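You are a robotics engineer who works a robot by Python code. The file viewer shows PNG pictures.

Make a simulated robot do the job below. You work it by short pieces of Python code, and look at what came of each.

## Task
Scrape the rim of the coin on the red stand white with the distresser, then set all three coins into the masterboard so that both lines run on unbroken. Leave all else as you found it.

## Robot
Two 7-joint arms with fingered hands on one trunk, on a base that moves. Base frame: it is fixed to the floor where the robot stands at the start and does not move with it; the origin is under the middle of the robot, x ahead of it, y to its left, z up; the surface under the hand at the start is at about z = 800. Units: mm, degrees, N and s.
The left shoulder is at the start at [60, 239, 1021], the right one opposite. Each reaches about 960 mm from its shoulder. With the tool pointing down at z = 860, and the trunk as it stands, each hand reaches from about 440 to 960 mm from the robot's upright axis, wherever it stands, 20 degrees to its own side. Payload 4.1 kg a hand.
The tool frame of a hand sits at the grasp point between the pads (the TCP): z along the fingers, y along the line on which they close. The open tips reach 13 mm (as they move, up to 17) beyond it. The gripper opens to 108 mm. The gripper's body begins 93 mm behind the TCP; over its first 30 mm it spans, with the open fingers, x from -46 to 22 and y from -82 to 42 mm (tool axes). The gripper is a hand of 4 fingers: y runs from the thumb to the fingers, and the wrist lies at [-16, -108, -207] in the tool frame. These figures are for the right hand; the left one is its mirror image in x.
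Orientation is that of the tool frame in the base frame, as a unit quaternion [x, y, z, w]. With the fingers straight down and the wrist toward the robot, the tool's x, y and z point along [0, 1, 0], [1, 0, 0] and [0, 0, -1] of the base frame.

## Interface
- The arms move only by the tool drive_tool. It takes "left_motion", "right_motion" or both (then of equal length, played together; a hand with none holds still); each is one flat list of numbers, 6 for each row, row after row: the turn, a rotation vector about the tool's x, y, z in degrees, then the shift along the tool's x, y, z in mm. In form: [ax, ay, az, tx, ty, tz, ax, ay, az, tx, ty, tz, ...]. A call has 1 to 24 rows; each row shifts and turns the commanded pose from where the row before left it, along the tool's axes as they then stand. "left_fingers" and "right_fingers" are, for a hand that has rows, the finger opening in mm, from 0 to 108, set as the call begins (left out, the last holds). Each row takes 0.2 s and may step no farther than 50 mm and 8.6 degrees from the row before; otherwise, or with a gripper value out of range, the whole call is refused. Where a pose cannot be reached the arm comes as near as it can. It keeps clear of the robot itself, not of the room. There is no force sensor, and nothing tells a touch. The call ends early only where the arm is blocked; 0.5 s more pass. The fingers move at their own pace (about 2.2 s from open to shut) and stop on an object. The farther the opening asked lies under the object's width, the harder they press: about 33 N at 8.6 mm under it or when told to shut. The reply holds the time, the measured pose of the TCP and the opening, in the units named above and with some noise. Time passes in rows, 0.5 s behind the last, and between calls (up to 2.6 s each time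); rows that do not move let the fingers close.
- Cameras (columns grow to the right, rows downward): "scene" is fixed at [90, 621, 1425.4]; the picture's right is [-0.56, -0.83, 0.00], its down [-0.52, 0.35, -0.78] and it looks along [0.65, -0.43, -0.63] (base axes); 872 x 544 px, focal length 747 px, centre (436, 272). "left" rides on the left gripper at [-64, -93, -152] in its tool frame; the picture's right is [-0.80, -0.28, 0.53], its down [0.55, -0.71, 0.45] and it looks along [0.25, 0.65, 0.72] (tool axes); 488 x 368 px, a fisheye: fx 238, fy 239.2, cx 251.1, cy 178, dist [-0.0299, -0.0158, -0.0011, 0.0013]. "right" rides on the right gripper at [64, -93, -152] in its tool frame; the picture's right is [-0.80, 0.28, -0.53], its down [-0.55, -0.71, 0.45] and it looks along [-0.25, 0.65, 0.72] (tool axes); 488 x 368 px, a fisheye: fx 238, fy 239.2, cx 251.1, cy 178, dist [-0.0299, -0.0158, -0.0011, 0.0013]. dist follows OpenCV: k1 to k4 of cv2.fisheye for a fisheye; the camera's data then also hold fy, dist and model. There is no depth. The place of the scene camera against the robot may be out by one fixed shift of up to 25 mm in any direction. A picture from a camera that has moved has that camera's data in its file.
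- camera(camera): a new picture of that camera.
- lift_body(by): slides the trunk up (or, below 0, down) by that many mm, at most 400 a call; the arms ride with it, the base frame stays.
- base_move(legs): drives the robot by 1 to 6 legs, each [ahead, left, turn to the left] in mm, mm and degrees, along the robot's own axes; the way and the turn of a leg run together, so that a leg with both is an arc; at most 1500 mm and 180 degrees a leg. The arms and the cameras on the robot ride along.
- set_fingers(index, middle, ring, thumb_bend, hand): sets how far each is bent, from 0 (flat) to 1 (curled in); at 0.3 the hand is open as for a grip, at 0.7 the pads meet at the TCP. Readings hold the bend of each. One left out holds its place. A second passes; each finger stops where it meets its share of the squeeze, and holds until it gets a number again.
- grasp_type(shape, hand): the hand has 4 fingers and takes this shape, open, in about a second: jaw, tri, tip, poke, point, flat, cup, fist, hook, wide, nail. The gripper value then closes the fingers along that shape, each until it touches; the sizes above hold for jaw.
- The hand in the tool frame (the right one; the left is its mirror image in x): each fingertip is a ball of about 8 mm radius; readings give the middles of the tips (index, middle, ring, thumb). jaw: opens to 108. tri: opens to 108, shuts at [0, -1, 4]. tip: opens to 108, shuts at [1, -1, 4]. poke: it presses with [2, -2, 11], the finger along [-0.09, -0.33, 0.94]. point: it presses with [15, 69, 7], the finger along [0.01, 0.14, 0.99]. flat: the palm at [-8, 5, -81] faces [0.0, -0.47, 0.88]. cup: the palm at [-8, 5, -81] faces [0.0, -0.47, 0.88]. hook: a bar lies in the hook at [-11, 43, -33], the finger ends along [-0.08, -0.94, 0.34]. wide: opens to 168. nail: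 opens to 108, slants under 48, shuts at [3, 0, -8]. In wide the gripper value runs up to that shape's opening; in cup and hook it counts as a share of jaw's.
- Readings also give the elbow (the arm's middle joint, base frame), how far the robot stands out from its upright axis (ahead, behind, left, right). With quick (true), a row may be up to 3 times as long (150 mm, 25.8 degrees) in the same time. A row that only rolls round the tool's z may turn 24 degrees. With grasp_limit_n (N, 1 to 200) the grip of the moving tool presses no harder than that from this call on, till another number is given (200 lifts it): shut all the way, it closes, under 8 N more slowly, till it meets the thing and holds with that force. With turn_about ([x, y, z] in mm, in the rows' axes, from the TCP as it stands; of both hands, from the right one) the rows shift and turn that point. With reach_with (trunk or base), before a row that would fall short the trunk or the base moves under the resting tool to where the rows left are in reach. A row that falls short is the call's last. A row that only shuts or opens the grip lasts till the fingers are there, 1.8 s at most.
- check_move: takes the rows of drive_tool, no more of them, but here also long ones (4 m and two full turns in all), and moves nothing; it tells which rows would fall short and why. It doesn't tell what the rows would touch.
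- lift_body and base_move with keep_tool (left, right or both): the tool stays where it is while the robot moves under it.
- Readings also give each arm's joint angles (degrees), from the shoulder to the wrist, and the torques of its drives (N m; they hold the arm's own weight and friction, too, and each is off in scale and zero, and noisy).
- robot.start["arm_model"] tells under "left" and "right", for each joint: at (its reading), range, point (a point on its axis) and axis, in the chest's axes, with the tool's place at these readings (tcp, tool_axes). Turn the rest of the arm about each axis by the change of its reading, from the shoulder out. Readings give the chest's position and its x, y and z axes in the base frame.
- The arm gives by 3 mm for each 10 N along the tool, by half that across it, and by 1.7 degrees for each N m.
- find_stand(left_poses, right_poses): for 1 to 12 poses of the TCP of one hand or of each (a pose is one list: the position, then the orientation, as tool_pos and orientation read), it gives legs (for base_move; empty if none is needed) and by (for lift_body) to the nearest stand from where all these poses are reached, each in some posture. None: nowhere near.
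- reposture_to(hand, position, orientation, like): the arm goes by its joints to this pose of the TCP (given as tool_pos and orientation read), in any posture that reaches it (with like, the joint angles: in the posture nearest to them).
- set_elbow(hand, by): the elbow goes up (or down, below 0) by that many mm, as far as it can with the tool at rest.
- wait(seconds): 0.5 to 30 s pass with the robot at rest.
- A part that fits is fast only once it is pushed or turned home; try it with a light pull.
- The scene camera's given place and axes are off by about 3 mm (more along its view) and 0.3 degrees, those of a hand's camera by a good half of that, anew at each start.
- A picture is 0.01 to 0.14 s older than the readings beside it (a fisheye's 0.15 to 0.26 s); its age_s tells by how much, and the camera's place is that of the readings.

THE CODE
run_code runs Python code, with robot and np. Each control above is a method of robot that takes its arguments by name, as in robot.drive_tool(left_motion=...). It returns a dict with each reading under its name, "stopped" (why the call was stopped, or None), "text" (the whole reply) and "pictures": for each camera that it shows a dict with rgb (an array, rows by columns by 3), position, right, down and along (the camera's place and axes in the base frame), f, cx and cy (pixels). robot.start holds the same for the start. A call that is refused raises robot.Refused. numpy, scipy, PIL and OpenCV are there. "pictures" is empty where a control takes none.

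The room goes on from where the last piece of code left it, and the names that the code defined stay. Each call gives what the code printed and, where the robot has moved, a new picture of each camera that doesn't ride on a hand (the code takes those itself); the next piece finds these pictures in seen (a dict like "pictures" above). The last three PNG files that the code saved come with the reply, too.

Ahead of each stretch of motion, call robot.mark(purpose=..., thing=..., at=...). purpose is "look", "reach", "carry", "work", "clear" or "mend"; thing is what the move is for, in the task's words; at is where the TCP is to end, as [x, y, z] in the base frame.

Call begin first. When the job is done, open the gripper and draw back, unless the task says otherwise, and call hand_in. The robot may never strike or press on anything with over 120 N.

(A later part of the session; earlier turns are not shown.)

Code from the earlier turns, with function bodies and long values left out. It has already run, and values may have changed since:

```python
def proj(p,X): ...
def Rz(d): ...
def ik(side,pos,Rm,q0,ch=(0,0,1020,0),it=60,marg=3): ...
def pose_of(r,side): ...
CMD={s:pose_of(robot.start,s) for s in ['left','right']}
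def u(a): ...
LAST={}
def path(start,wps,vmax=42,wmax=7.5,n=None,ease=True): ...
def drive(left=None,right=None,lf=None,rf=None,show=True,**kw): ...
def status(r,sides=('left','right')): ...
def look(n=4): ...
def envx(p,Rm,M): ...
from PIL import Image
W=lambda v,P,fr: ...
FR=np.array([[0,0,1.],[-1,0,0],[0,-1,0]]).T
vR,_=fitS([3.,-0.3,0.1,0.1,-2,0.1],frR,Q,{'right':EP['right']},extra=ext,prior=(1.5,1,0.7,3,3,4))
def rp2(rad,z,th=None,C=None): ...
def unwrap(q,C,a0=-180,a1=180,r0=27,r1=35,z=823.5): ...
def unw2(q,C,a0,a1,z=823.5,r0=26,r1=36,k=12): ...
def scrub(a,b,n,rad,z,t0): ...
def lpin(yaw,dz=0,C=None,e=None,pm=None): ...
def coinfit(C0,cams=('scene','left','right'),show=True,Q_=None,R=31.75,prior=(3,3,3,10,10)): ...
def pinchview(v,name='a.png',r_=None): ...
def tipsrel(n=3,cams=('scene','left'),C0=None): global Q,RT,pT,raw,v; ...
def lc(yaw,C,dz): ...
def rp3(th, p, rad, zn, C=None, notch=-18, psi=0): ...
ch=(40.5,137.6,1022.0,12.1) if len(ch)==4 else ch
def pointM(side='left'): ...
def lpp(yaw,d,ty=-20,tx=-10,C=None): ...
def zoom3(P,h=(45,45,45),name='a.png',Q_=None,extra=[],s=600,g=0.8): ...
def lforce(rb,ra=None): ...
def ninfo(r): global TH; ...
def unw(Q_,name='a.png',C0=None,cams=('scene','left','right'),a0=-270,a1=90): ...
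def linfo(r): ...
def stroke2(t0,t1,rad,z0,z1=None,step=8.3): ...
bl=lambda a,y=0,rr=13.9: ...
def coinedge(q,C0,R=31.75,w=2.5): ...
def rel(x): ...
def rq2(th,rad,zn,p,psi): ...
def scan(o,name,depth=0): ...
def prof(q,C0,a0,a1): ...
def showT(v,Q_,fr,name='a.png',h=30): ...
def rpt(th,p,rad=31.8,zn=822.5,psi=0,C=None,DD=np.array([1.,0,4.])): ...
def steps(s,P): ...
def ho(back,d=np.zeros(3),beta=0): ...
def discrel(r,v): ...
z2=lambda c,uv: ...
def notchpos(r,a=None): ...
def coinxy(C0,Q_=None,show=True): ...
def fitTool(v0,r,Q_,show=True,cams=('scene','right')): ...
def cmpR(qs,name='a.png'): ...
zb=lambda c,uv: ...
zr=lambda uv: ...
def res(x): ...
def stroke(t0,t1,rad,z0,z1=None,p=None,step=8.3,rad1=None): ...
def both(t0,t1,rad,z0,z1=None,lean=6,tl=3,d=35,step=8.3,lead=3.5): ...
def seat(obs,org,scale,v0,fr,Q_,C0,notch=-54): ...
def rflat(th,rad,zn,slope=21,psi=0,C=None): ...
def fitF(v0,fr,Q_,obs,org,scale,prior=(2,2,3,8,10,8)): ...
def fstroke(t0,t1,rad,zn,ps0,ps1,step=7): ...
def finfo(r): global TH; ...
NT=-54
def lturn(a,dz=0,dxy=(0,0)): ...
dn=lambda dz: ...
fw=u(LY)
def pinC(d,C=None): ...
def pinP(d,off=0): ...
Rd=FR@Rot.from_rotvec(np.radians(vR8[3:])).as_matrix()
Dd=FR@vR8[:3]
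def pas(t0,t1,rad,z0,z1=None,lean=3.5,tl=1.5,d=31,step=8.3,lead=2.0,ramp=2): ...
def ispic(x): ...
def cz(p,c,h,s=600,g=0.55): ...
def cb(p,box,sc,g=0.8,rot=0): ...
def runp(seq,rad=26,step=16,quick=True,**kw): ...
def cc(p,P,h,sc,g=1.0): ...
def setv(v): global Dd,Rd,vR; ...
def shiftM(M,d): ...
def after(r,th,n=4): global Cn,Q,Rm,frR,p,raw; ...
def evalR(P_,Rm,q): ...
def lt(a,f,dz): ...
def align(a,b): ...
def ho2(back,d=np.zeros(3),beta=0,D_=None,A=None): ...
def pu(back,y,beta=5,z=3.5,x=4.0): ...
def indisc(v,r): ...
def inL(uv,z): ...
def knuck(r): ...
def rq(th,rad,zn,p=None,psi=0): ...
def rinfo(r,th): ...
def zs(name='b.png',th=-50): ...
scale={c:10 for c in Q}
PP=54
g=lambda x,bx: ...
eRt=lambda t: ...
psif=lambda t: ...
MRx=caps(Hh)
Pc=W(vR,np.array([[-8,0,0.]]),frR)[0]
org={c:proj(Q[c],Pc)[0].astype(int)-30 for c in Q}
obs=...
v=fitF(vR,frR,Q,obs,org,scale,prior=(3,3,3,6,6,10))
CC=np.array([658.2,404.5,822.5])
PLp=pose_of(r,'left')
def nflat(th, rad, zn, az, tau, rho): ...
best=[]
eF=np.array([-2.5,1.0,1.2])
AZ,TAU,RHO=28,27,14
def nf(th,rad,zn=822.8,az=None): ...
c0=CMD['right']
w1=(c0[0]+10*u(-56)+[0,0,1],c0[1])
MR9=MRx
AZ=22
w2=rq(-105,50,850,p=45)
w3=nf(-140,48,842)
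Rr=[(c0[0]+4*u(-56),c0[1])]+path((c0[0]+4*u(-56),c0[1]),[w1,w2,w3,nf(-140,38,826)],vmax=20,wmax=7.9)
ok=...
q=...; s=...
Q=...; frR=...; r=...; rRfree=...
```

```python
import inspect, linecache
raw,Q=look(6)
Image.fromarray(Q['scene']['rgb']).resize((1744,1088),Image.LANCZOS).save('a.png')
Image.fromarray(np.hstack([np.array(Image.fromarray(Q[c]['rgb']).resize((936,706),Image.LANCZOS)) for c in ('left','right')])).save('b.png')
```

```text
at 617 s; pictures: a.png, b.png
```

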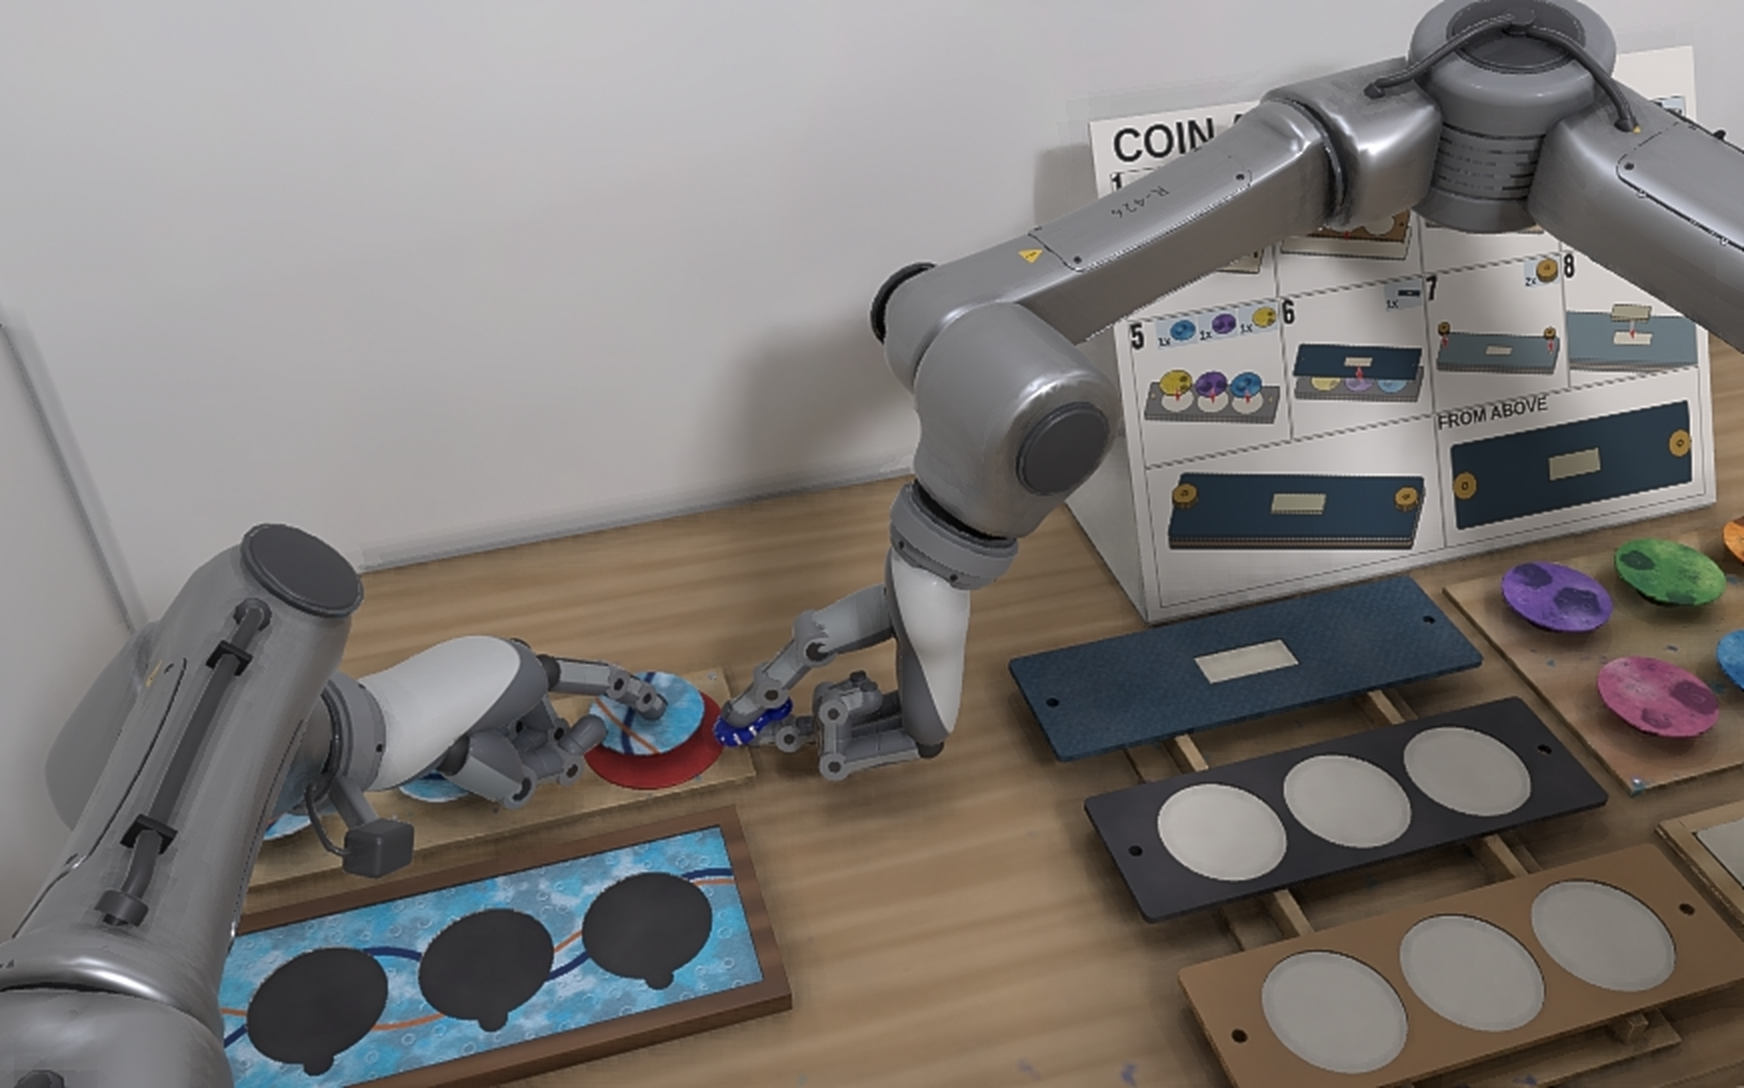

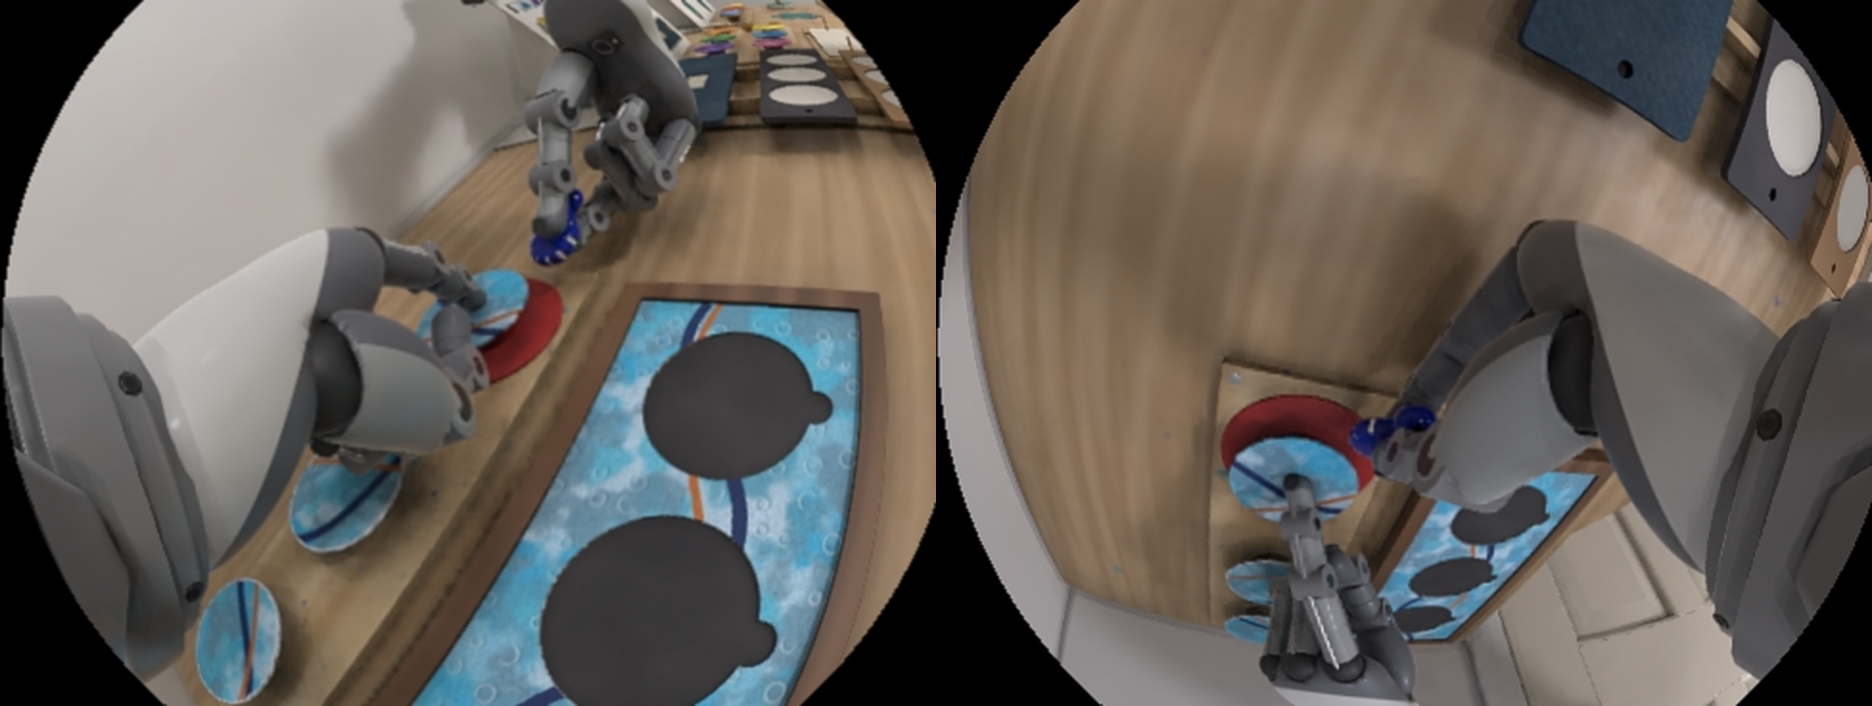

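```python
robot.mark(purpose="work",thing="scrape the rim of the coin on the red stand with the distresser",at=[float(x) for x in nf(-140,28,824.5)[0].round()])
P=[nf(-140,rad,z) for rad,z in ((35,825.3),(32.5,824.8),(30.5,824.5),(29,824.5),(28,824.5))]
print(steps('right',P))
r=drive(right=P,show=False)
status(r)
after(r,-140)
```

```text
(np.float64(0.0), np.float64(3.1))
t 618.2 stopped None chest [37.5, 134.8, 1019.7]
left [637.  468.2 805.5] err [ 3.5 -2.1 18.9] rot [-4.3 -2.4  0.2] w 0.1 tips [[-15.1, 69.6, 0.0], [10.1, -8.3, -61.5], [26.8, -11.7, -67.8], [-11.1, 34.1, -29.1]] bend [0.26, 0.99, 1.0, 0.98] 
   q [80.3, 65.8, -81.9, 88.2, 145.7, -48.9, -55.9] tau [5.87, 3.35, -4.31, 0.13, -4.64, -2.02, -0.59]
right [614.1 369.8 829.6] err [-2.   0.1  1.5] rot [-0.3 -0.1  0.3] w 0.9 tips [[3.2, 3.6, 3.4], [-9.0, -2.6, -63.1], [-26.4, -4.3, -70.1], [-0.1, -12.9, 2.8]] bend [0.71, 1.0, 1.0, 0.67] 
   q [93.0, 36.3, -86.9, 90.7, -83.9, 50.0, 31.4] tau [31.12, 5.57, 7.23, -1.48, 0.84, -0.82, -0.03]
th -140 err rad -1.1 tan 1.9 z 0.2 notch r 32.7 th -122 z 827.0 wrist [0.84, -0.82, -0.03] tips [[3.2, 3.6, 3.4], [-0.1, -12.9, 2.8]]
scene [658.3 404.3] {'navy': [-30.1, 6.7, 27.1, 65.1, 131.4], 'orange': [41.6, 158.4]}
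left [660.8 403.4] {'navy': [-43.1, 69.6, 131.6], 'orange': [-66.4, 43.7, 159.1]}
right [658.8 404. ] {'navy': [-30.9, 82.4, 109.6, 130.1], 'orange': [43.0, 93.0, 156.5]}
[658.8 404.  822.5]
at 618 s; pictures: scene, a.png, b.png
```

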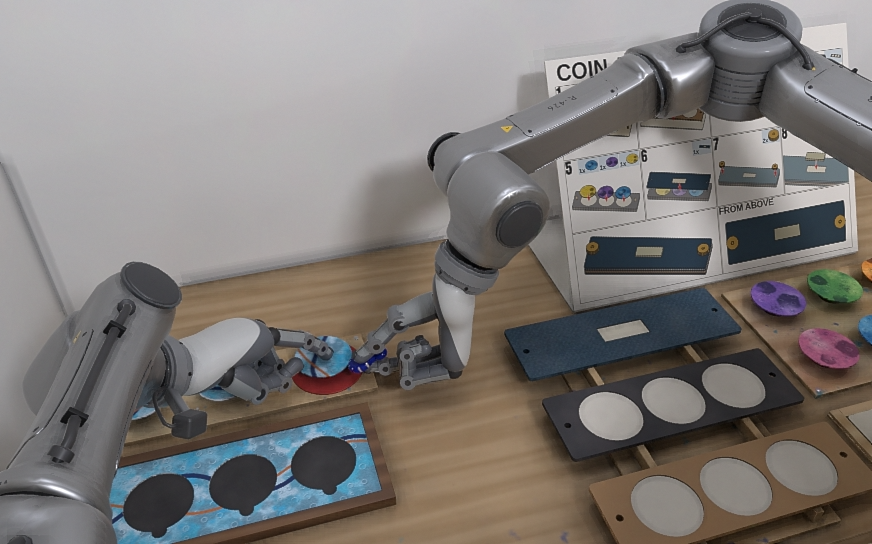

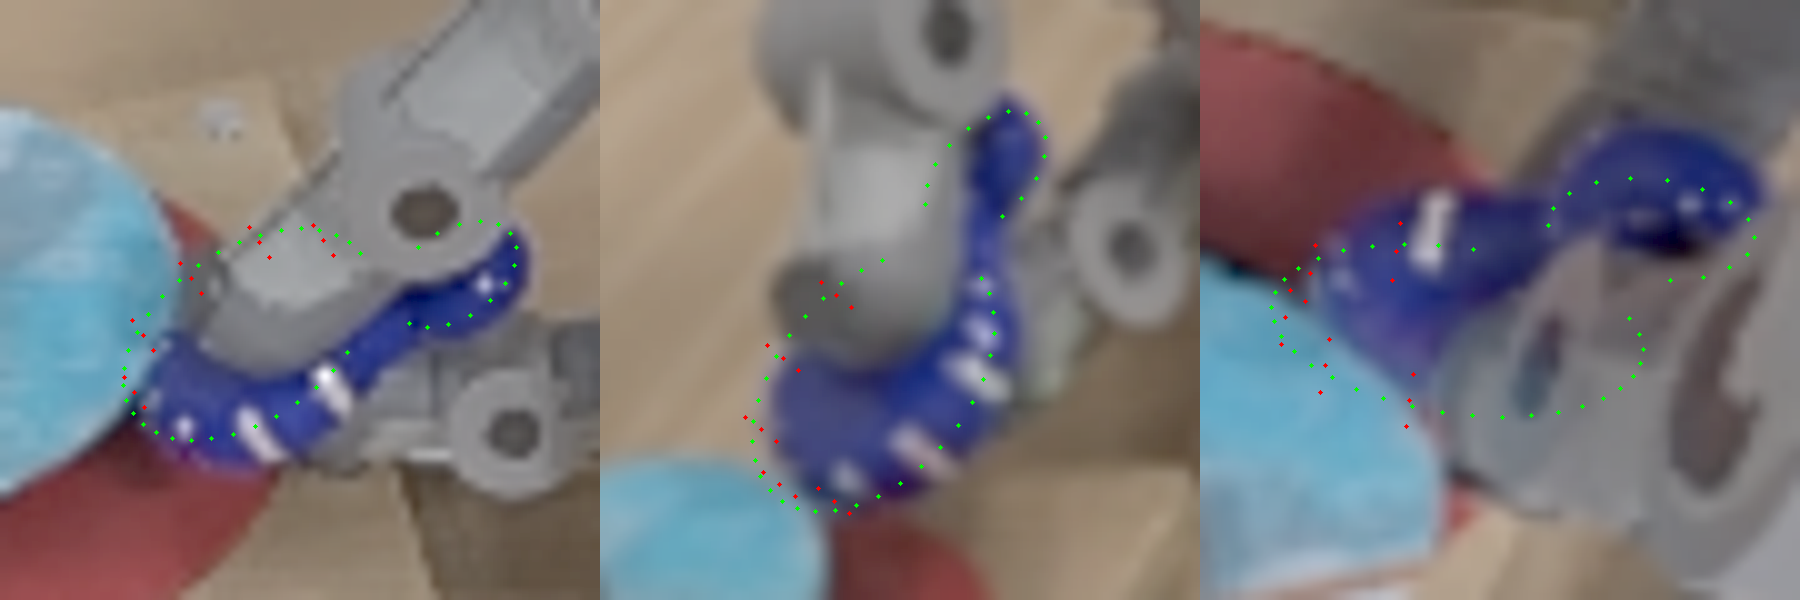

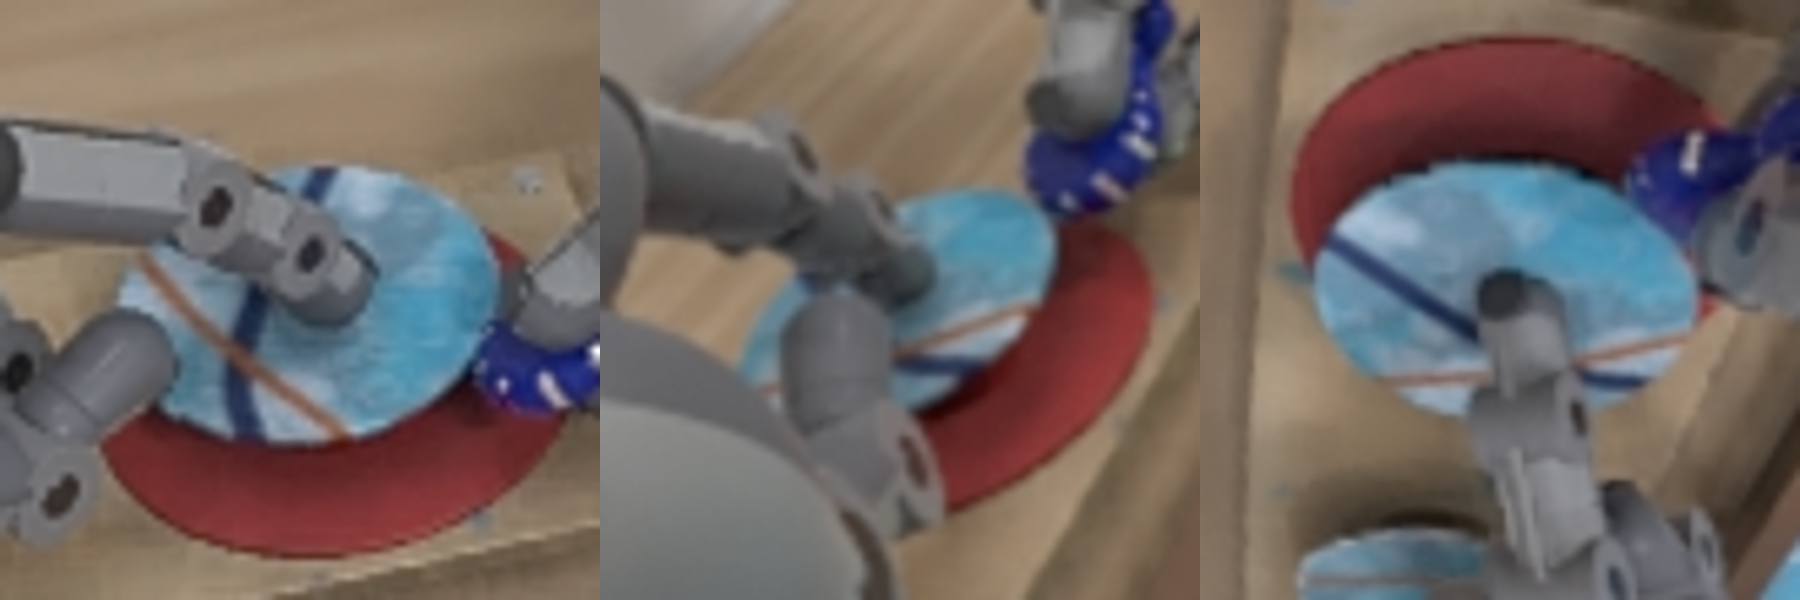

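```python
P=[nf(-140,27,825.6),nf(-140,26,826)]+[nf(t,26,826) for t in (-145,-151,-157,-162)]
print(steps('right',P))
r=drive(right=P,show=False)
status(r,['right'])
after(r,-162)
```

```text
(np.float64(6.0), np.float64(5.6))
t 620.0 stopped None chest [37.0, 134.9, 1019.7]
right [604.9 389.4 831.4] err [-3.7 -0.1  1.8] rot [ 0.2 -0.2  0. ] w 0.9 tips [[3.2, 3.6, 3.4], [-9.0, -2.6, -63.1], [-26.4, -4.3, -70.1], [-0.1, -12.9, 2.8]] bend [0.71, 1.0, 1.0, 0.67] 
   q [100.6, 29.3, -90.7, 91.8, -96.0, 51.7, 69.7] tau [29.7, 6.05, 6.71, -2.05, 0.2, -0.57, -0.16]
th -162 err rad -0.5 tan 0.9 z 0.5 notch r 31.9 th -144 z 828.8 wrist [0.2, -0.57, -0.16] tips [[3.2, 3.6, 3.4], [-0.1, -12.9, 2.8]]
scene [658.6 404.4] {'navy': [-162.0, -30.6, 6.7, 27.2, 131.3], 'orange': [5.1, 41.5, 158.1]}
left [662.4 402.7] {'navy': [-45.4, 71.4, 130.7], 'orange': [-68.3, 46.3, 156.3]}
right [657.8 402.1] {'navy': [-166.4, -161.3, -31.7, 89.6, 130.3], 'orange': [41.6, 64.2, 92.3, 156.5]}
[658.6 402.7 822.5]
at 620 s; pictures: scene, a.png, b.png
```

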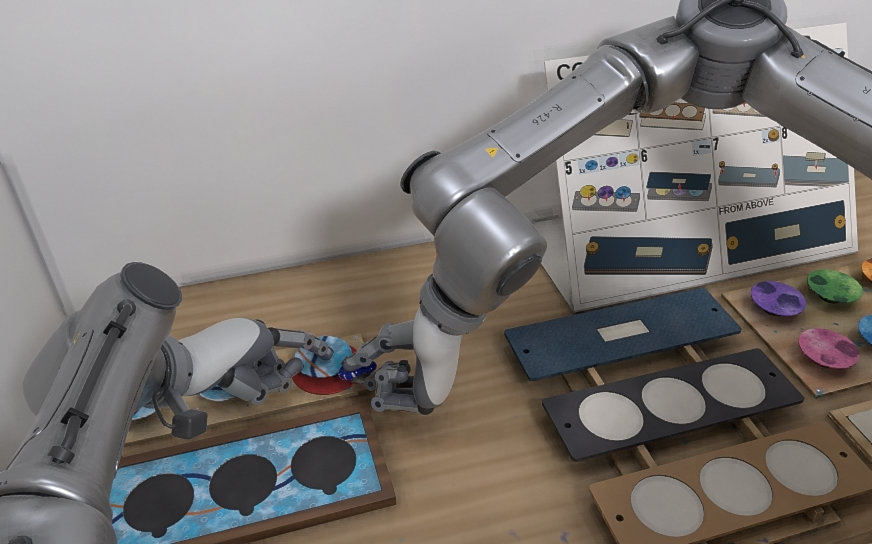

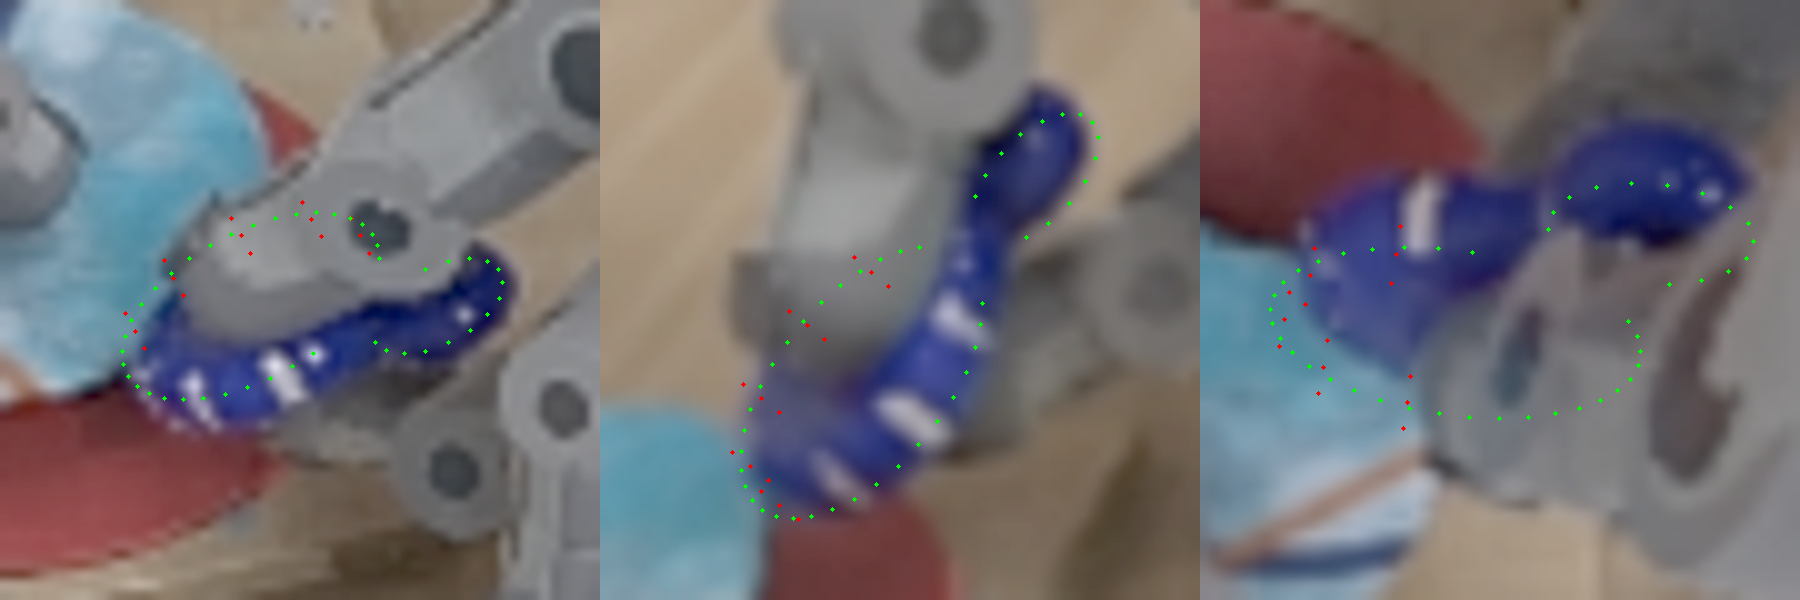

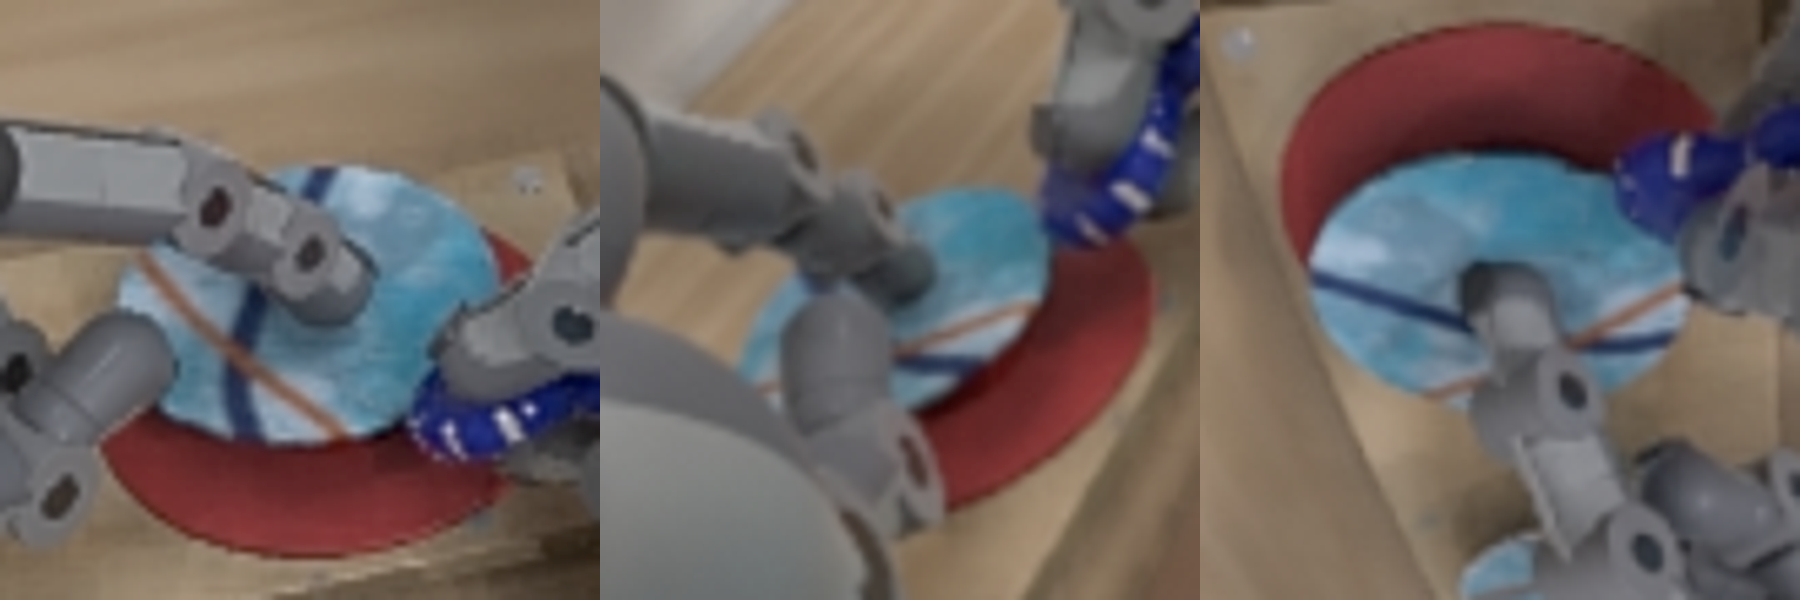

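```python
print(eF, rRfree if not isinstance(rRfree,dict) else (rRfree['right_joint torques'],rRfree['right_joint angles']))
p,Rm=pose_of(LAST['r'],'right'); e=p-CMD['right'][0]-eF; print(e, e@u(-162), e@u(-72))
```

```text
[-2.5  1.   1.2] ([30.12, 4.76, 7.49, -0.64, 0.99, -0.6, -0.08], [93.2, 37.4, -87.1, 92.9, -84.5, 49.7, 32.8])
[-1.2 -1.1  0.6] 1.5030082959495308 0.6459109361694301
at 620 s; pictures: none, as the robot has not moved
```

```python
P=[]
for k in range(5):
    ts=(-156,-150,-144,-138) if k%2==0 else (-144,-150,-156,-162)
    P+=[nf(t,24.5,825.5) for t in ts]
print(len(P),steps('right',P))
r=drive(right=P,show=False)
status(r,['right'])
p,Rm=pose_of(r,'right'); e=p-CMD['right'][0]-eF; print(e, e@u(-138), e@u(-48))
after(r,-138)
unw(Q,'c.png')
```

```text
20 (np.float64(6.0), np.float64(5.7))
t 624.5 stopped None chest [37.7, 135.8, 1020.9]
right [615.7 368.8 831.6] err [-4.2 -1.7  2.5] rot [-0.  -0.1  0.3] w 0.9 tips [[3.2, 3.6, 3.4], [-9.0, -2.6, -63.1], [-26.4, -4.3, -70.1], [-0.1, -12.9, 2.8]] bend [0.71, 1.0, 1.0, 0.67] 
   q [92.8, 36.7, -87.4, 89.8, -81.4, 49.4, 27.0] tau [29.18, 5.7, 7.27, -3.19, 0.17, -0.96, 0.24]
[-1.7 -2.7  1.3] 3.1171570921564538 0.8477828395888237
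th -138 err rad 1.8 tan 1.8 z 1.2 notch r 32.0 th -120 z 829.0 wrist [0.17, -0.96, 0.24] tips [[3.2, 3.6, 3.4], [-0.1, -12.9, 2.8]]
scene [658.7 404.5] {'navy': [-30.4, 5.9, 131.4], 'orange': [41.4, 158.5]}
left [660.1 403.9] {'navy': [-44.5, 72.8, 131.6], 'orange': [-66.8, 45.8, 106.3, 158.4]}
right [660.4 402.3] {'navy': [-30.4, 83.0, 111.8, 131.9], 'orange': [42.8, 93.4, 157.8]}
[660.1 403.9 822.5]
at 624 s; pictures: scene, a.png, b.png, c.png
```

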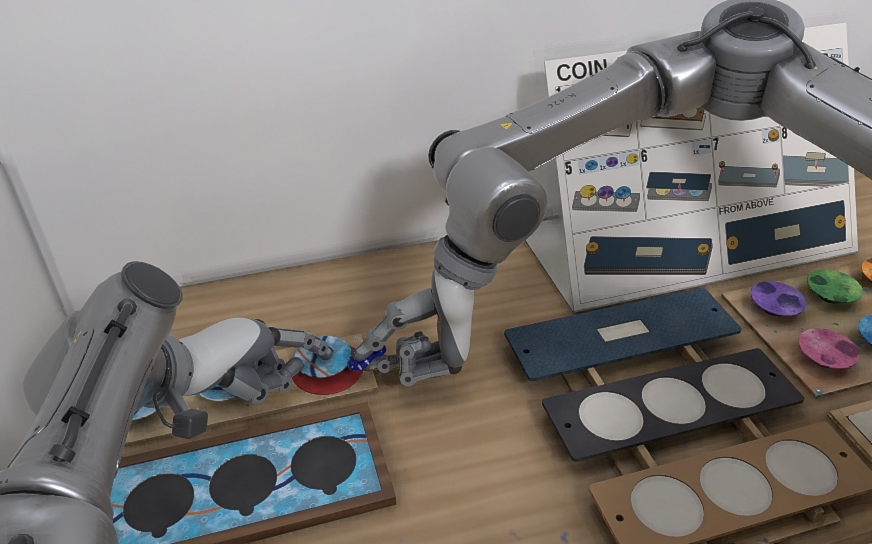

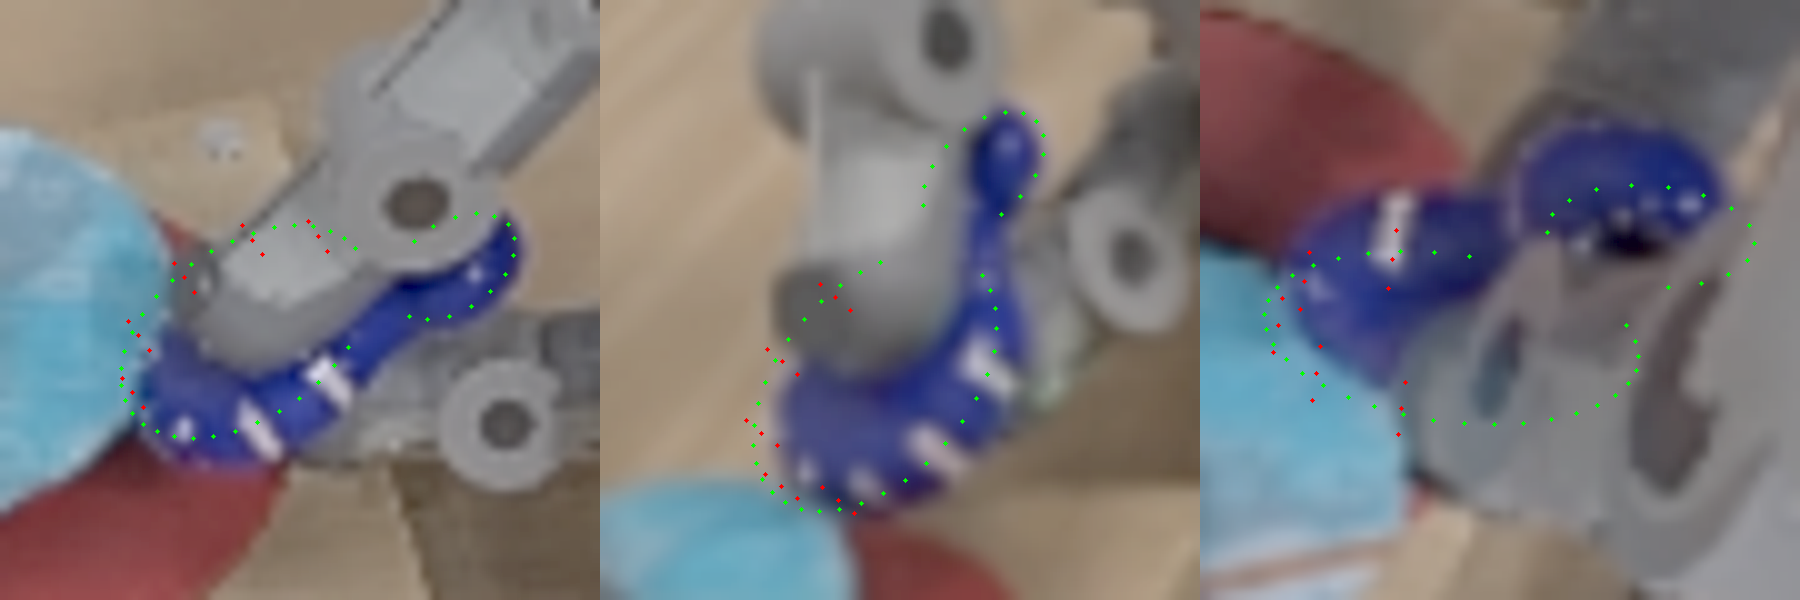

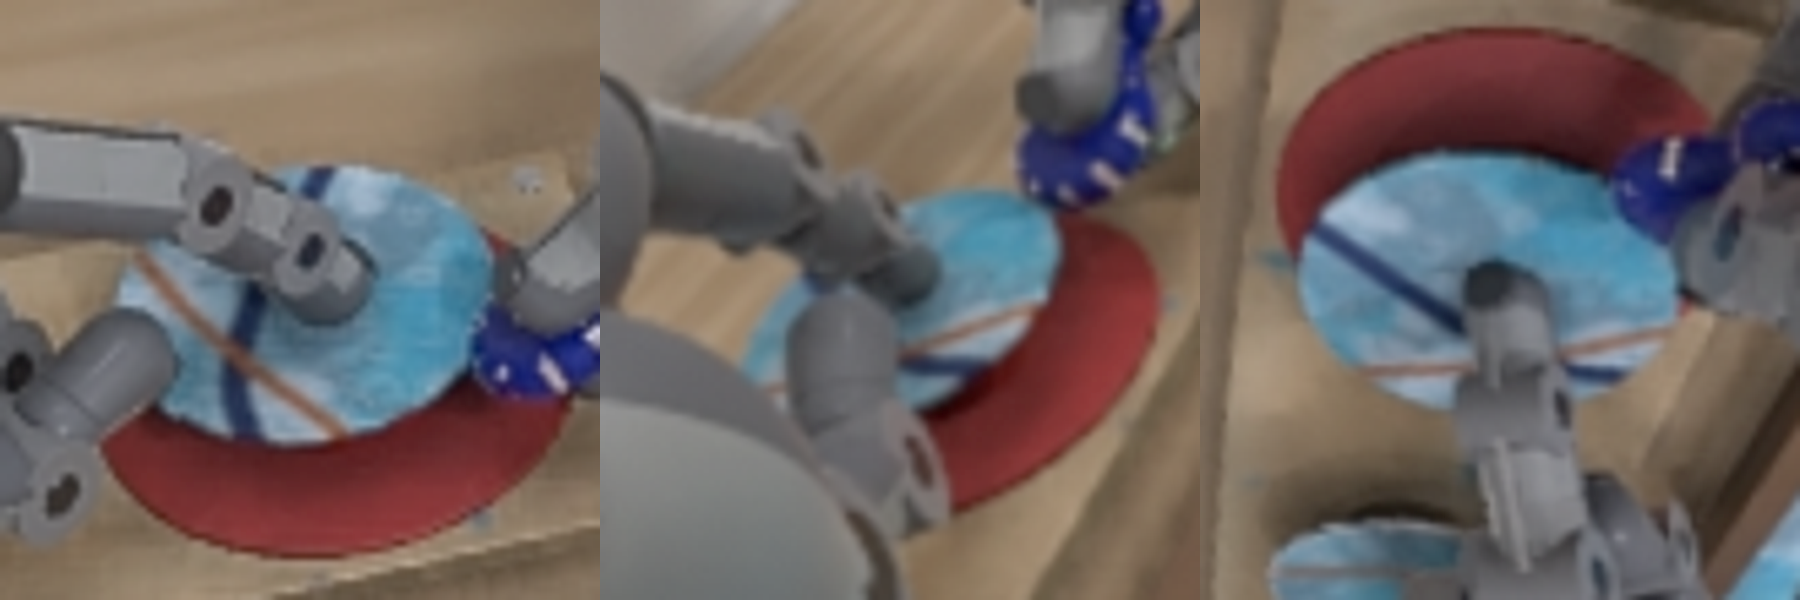

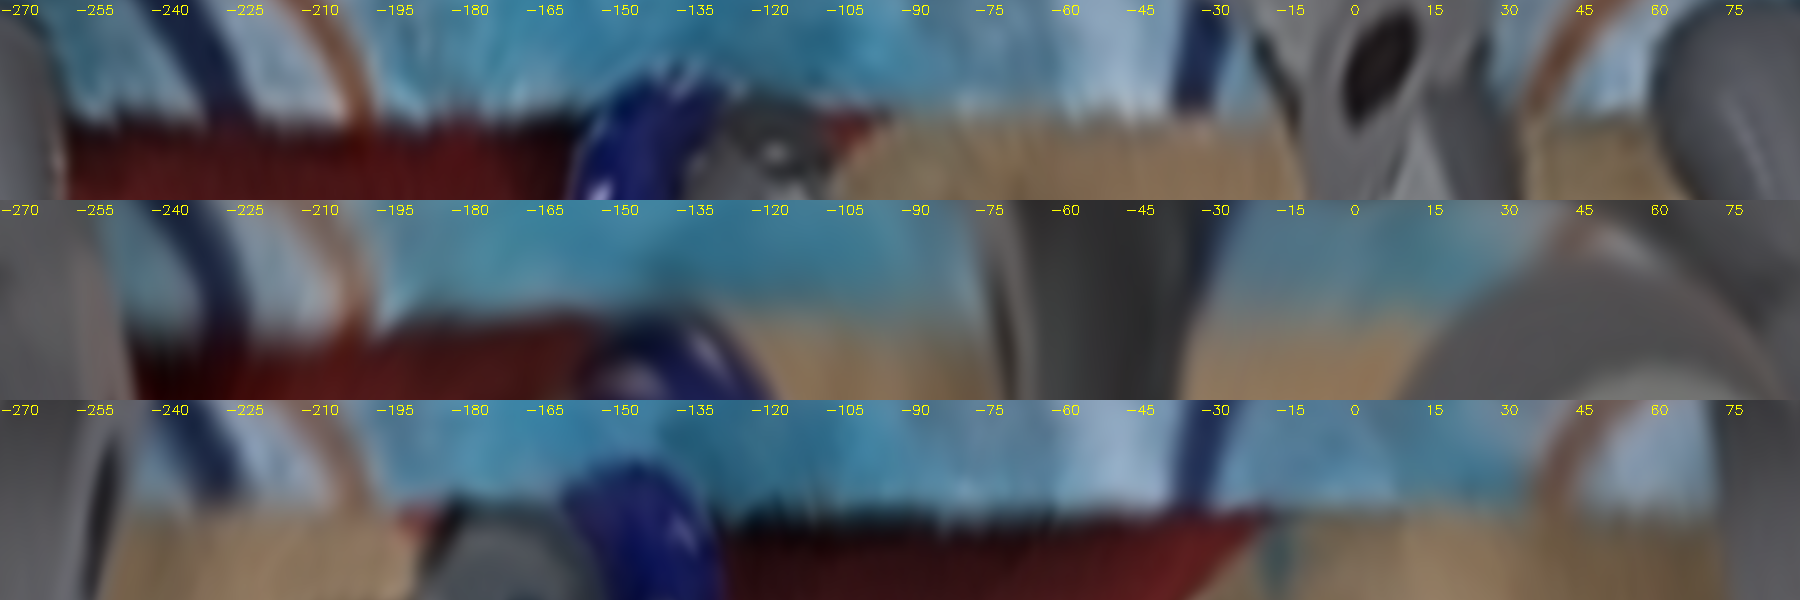

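```python
P=[nf(t,rad,826) for t,rad in ((-144,24.5),(-150,24.5),(-156,24.5),(-162,26),(-162,32),(-160,40),(-156,46))]
print(len(P),steps('right',P))
r=drive(right=P,show=False)
status(r,['right'])
p,Rm=pose_of(r,'right'); e=p-CMD['right'][0]; print(e)
after(r,-156,8)
unw(Q,'c.png')
```

```text
7 (np.float64(6.0), np.float64(8.4))
t 626.4 stopped None chest [37.7, 136.2, 1016.6]
right [589.9 376.2 832.2] err [-2.2  0.2  2.6] rot [ 0.1 -0.2  0.1] w 0.9 tips [[3.2, 3.6, 3.4], [-9.0, -2.6, -63.1], [-26.4, -4.3, -70.1], [-0.1, -12.9, 2.8]] bend [0.71, 1.0, 1.0, 0.67] 
   q [101.9, 32.4, -92.9, 96.2, -93.1, 48.1, 64.1] tau [29.25, 5.04, 6.22, -1.6, 0.59, -0.6, 0.02]
[-2.2  0.2  2.6]
th -156 err rad -1.8 tan 1.3 z 1.3 notch r 50.0 th -145 z 829.7 wrist [0.59, -0.6, 0.02] tips [[3.2, 3.6, 3.4], [-0.1, -12.9, 2.8]]
scene [658.5 404.4] {'navy': [-30.1, -16.5, 7.1, 26.2, 65.6, 98.9, 130.9], 'orange': [6.3, 41.3, 158.2]}
left [660.3 403.6] {'navy': [-44.8, 70.6, 130.8], 'orange': [-64.4, -45.8, 45.0, 157.2]}
right [658.5 401.7] {'navy': [-30.4, 58.8, 70.3, 89.7, 130.3], 'orange': [48.5, 92.0, 156.8]}
[658.5 403.6 822.5]
at 626 s; pictures: scene, a.png, b.png, c.png
```

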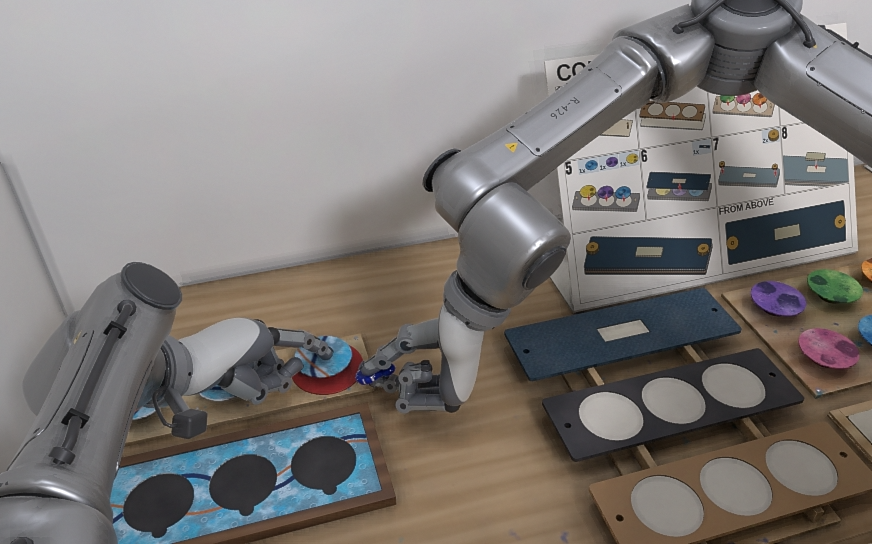

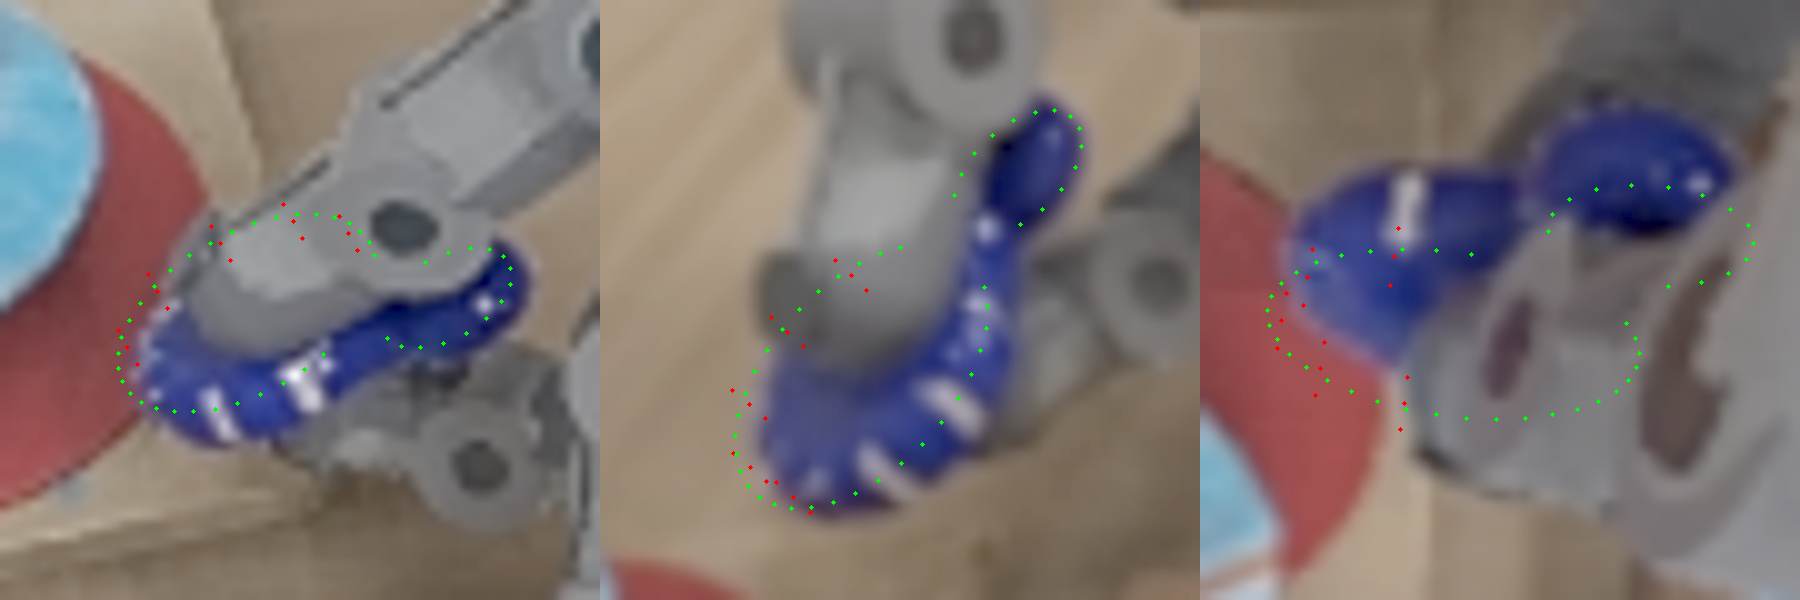

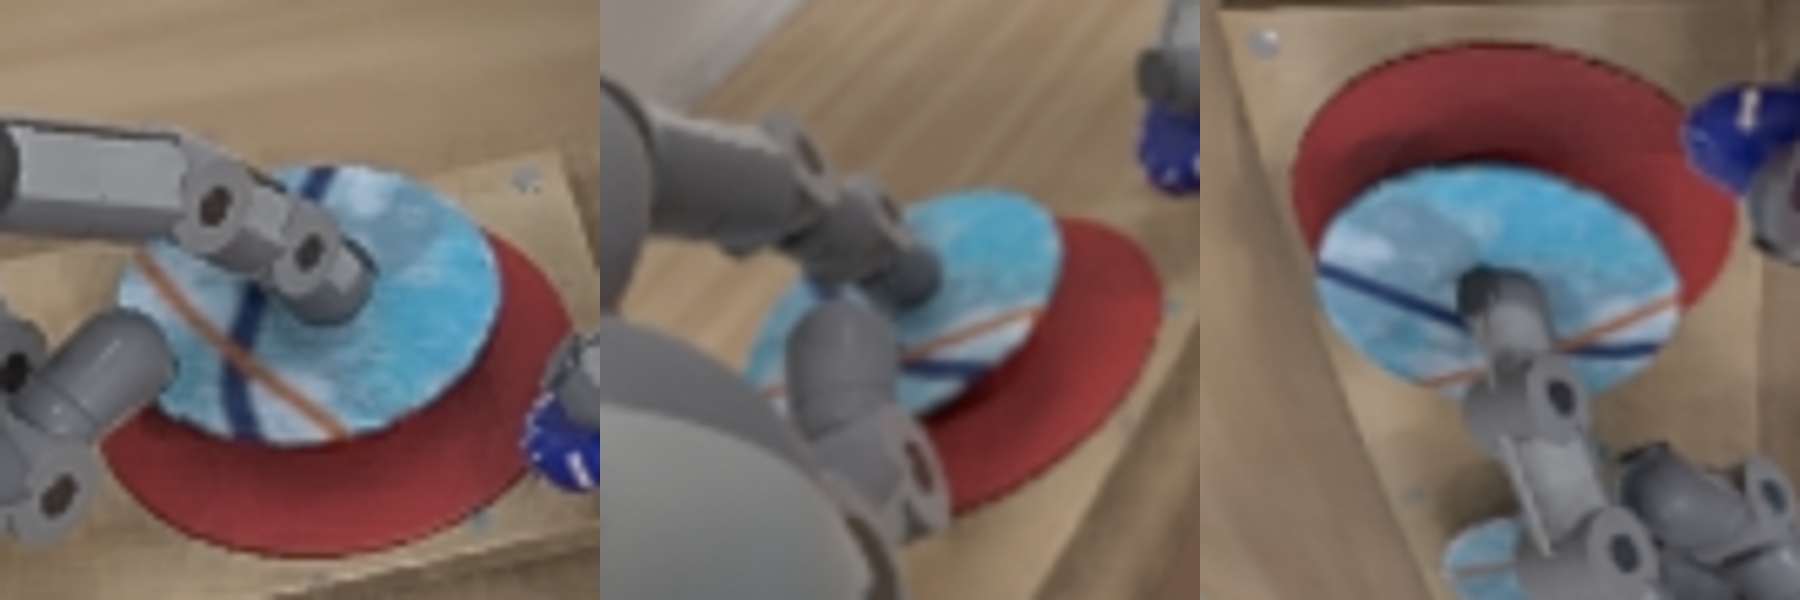

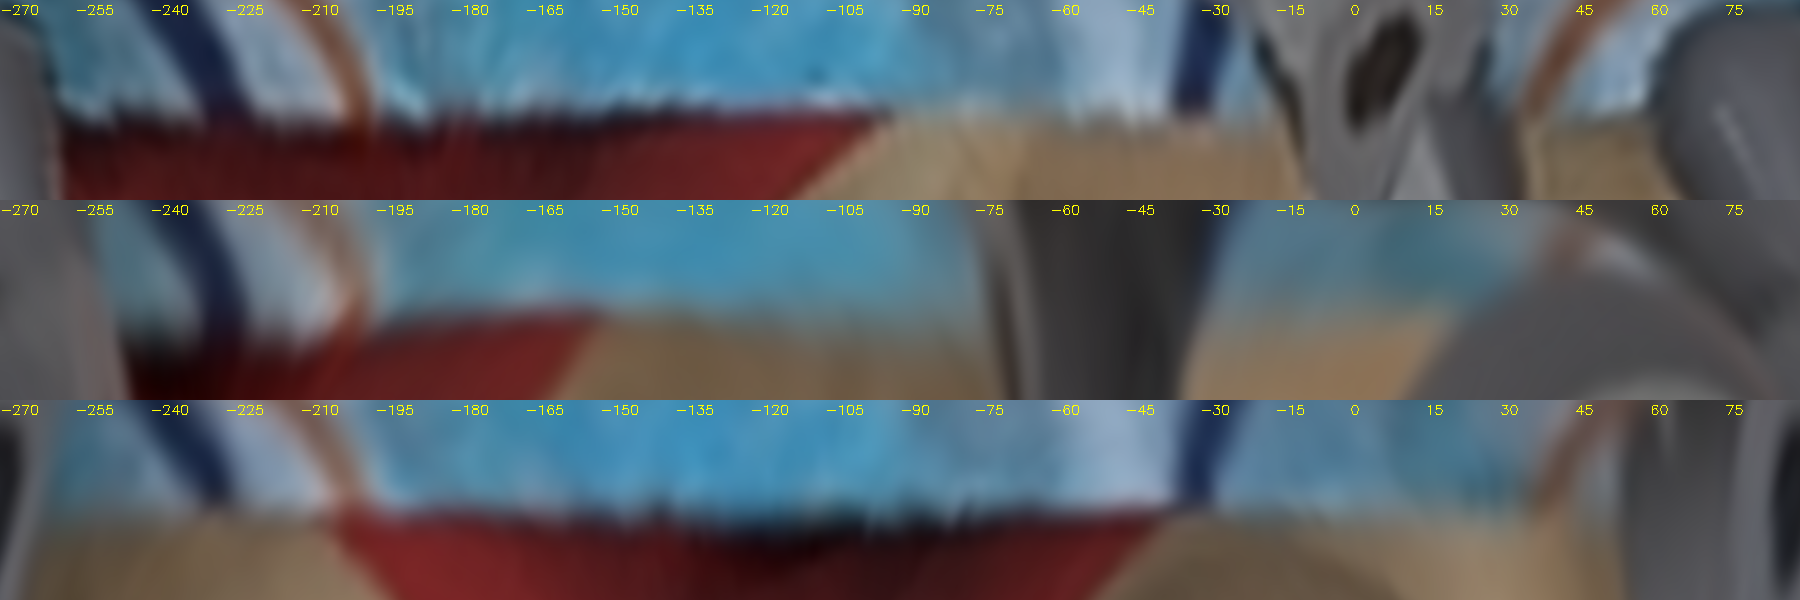

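```python
raw,Q=look(16)
ims=[cc(Q['left'],np.array([688,507.3,823.5]),42,900),cc(Q['left'],np.array([714.4,593.0,823.5]),42,900)]
Image.fromarray(np.hstack(ims)).save('a.png')
ims=[cc(Q['right'],np.array([688,507.3,823.5]),42,900),cc(Q['right'],CC,42,900)]
Image.fromarray(np.hstack(ims)).save('b.png')
print(nflat(-150,26,826,AZ,TAU,RHO)[2:],NT,PP)
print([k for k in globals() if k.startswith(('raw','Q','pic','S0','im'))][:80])
```

```text
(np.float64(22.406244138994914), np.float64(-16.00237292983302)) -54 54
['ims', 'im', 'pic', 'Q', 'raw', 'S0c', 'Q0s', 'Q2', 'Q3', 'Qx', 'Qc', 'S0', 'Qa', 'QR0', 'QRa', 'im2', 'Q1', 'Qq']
at 626 s; pictures: a.png, b.png
```

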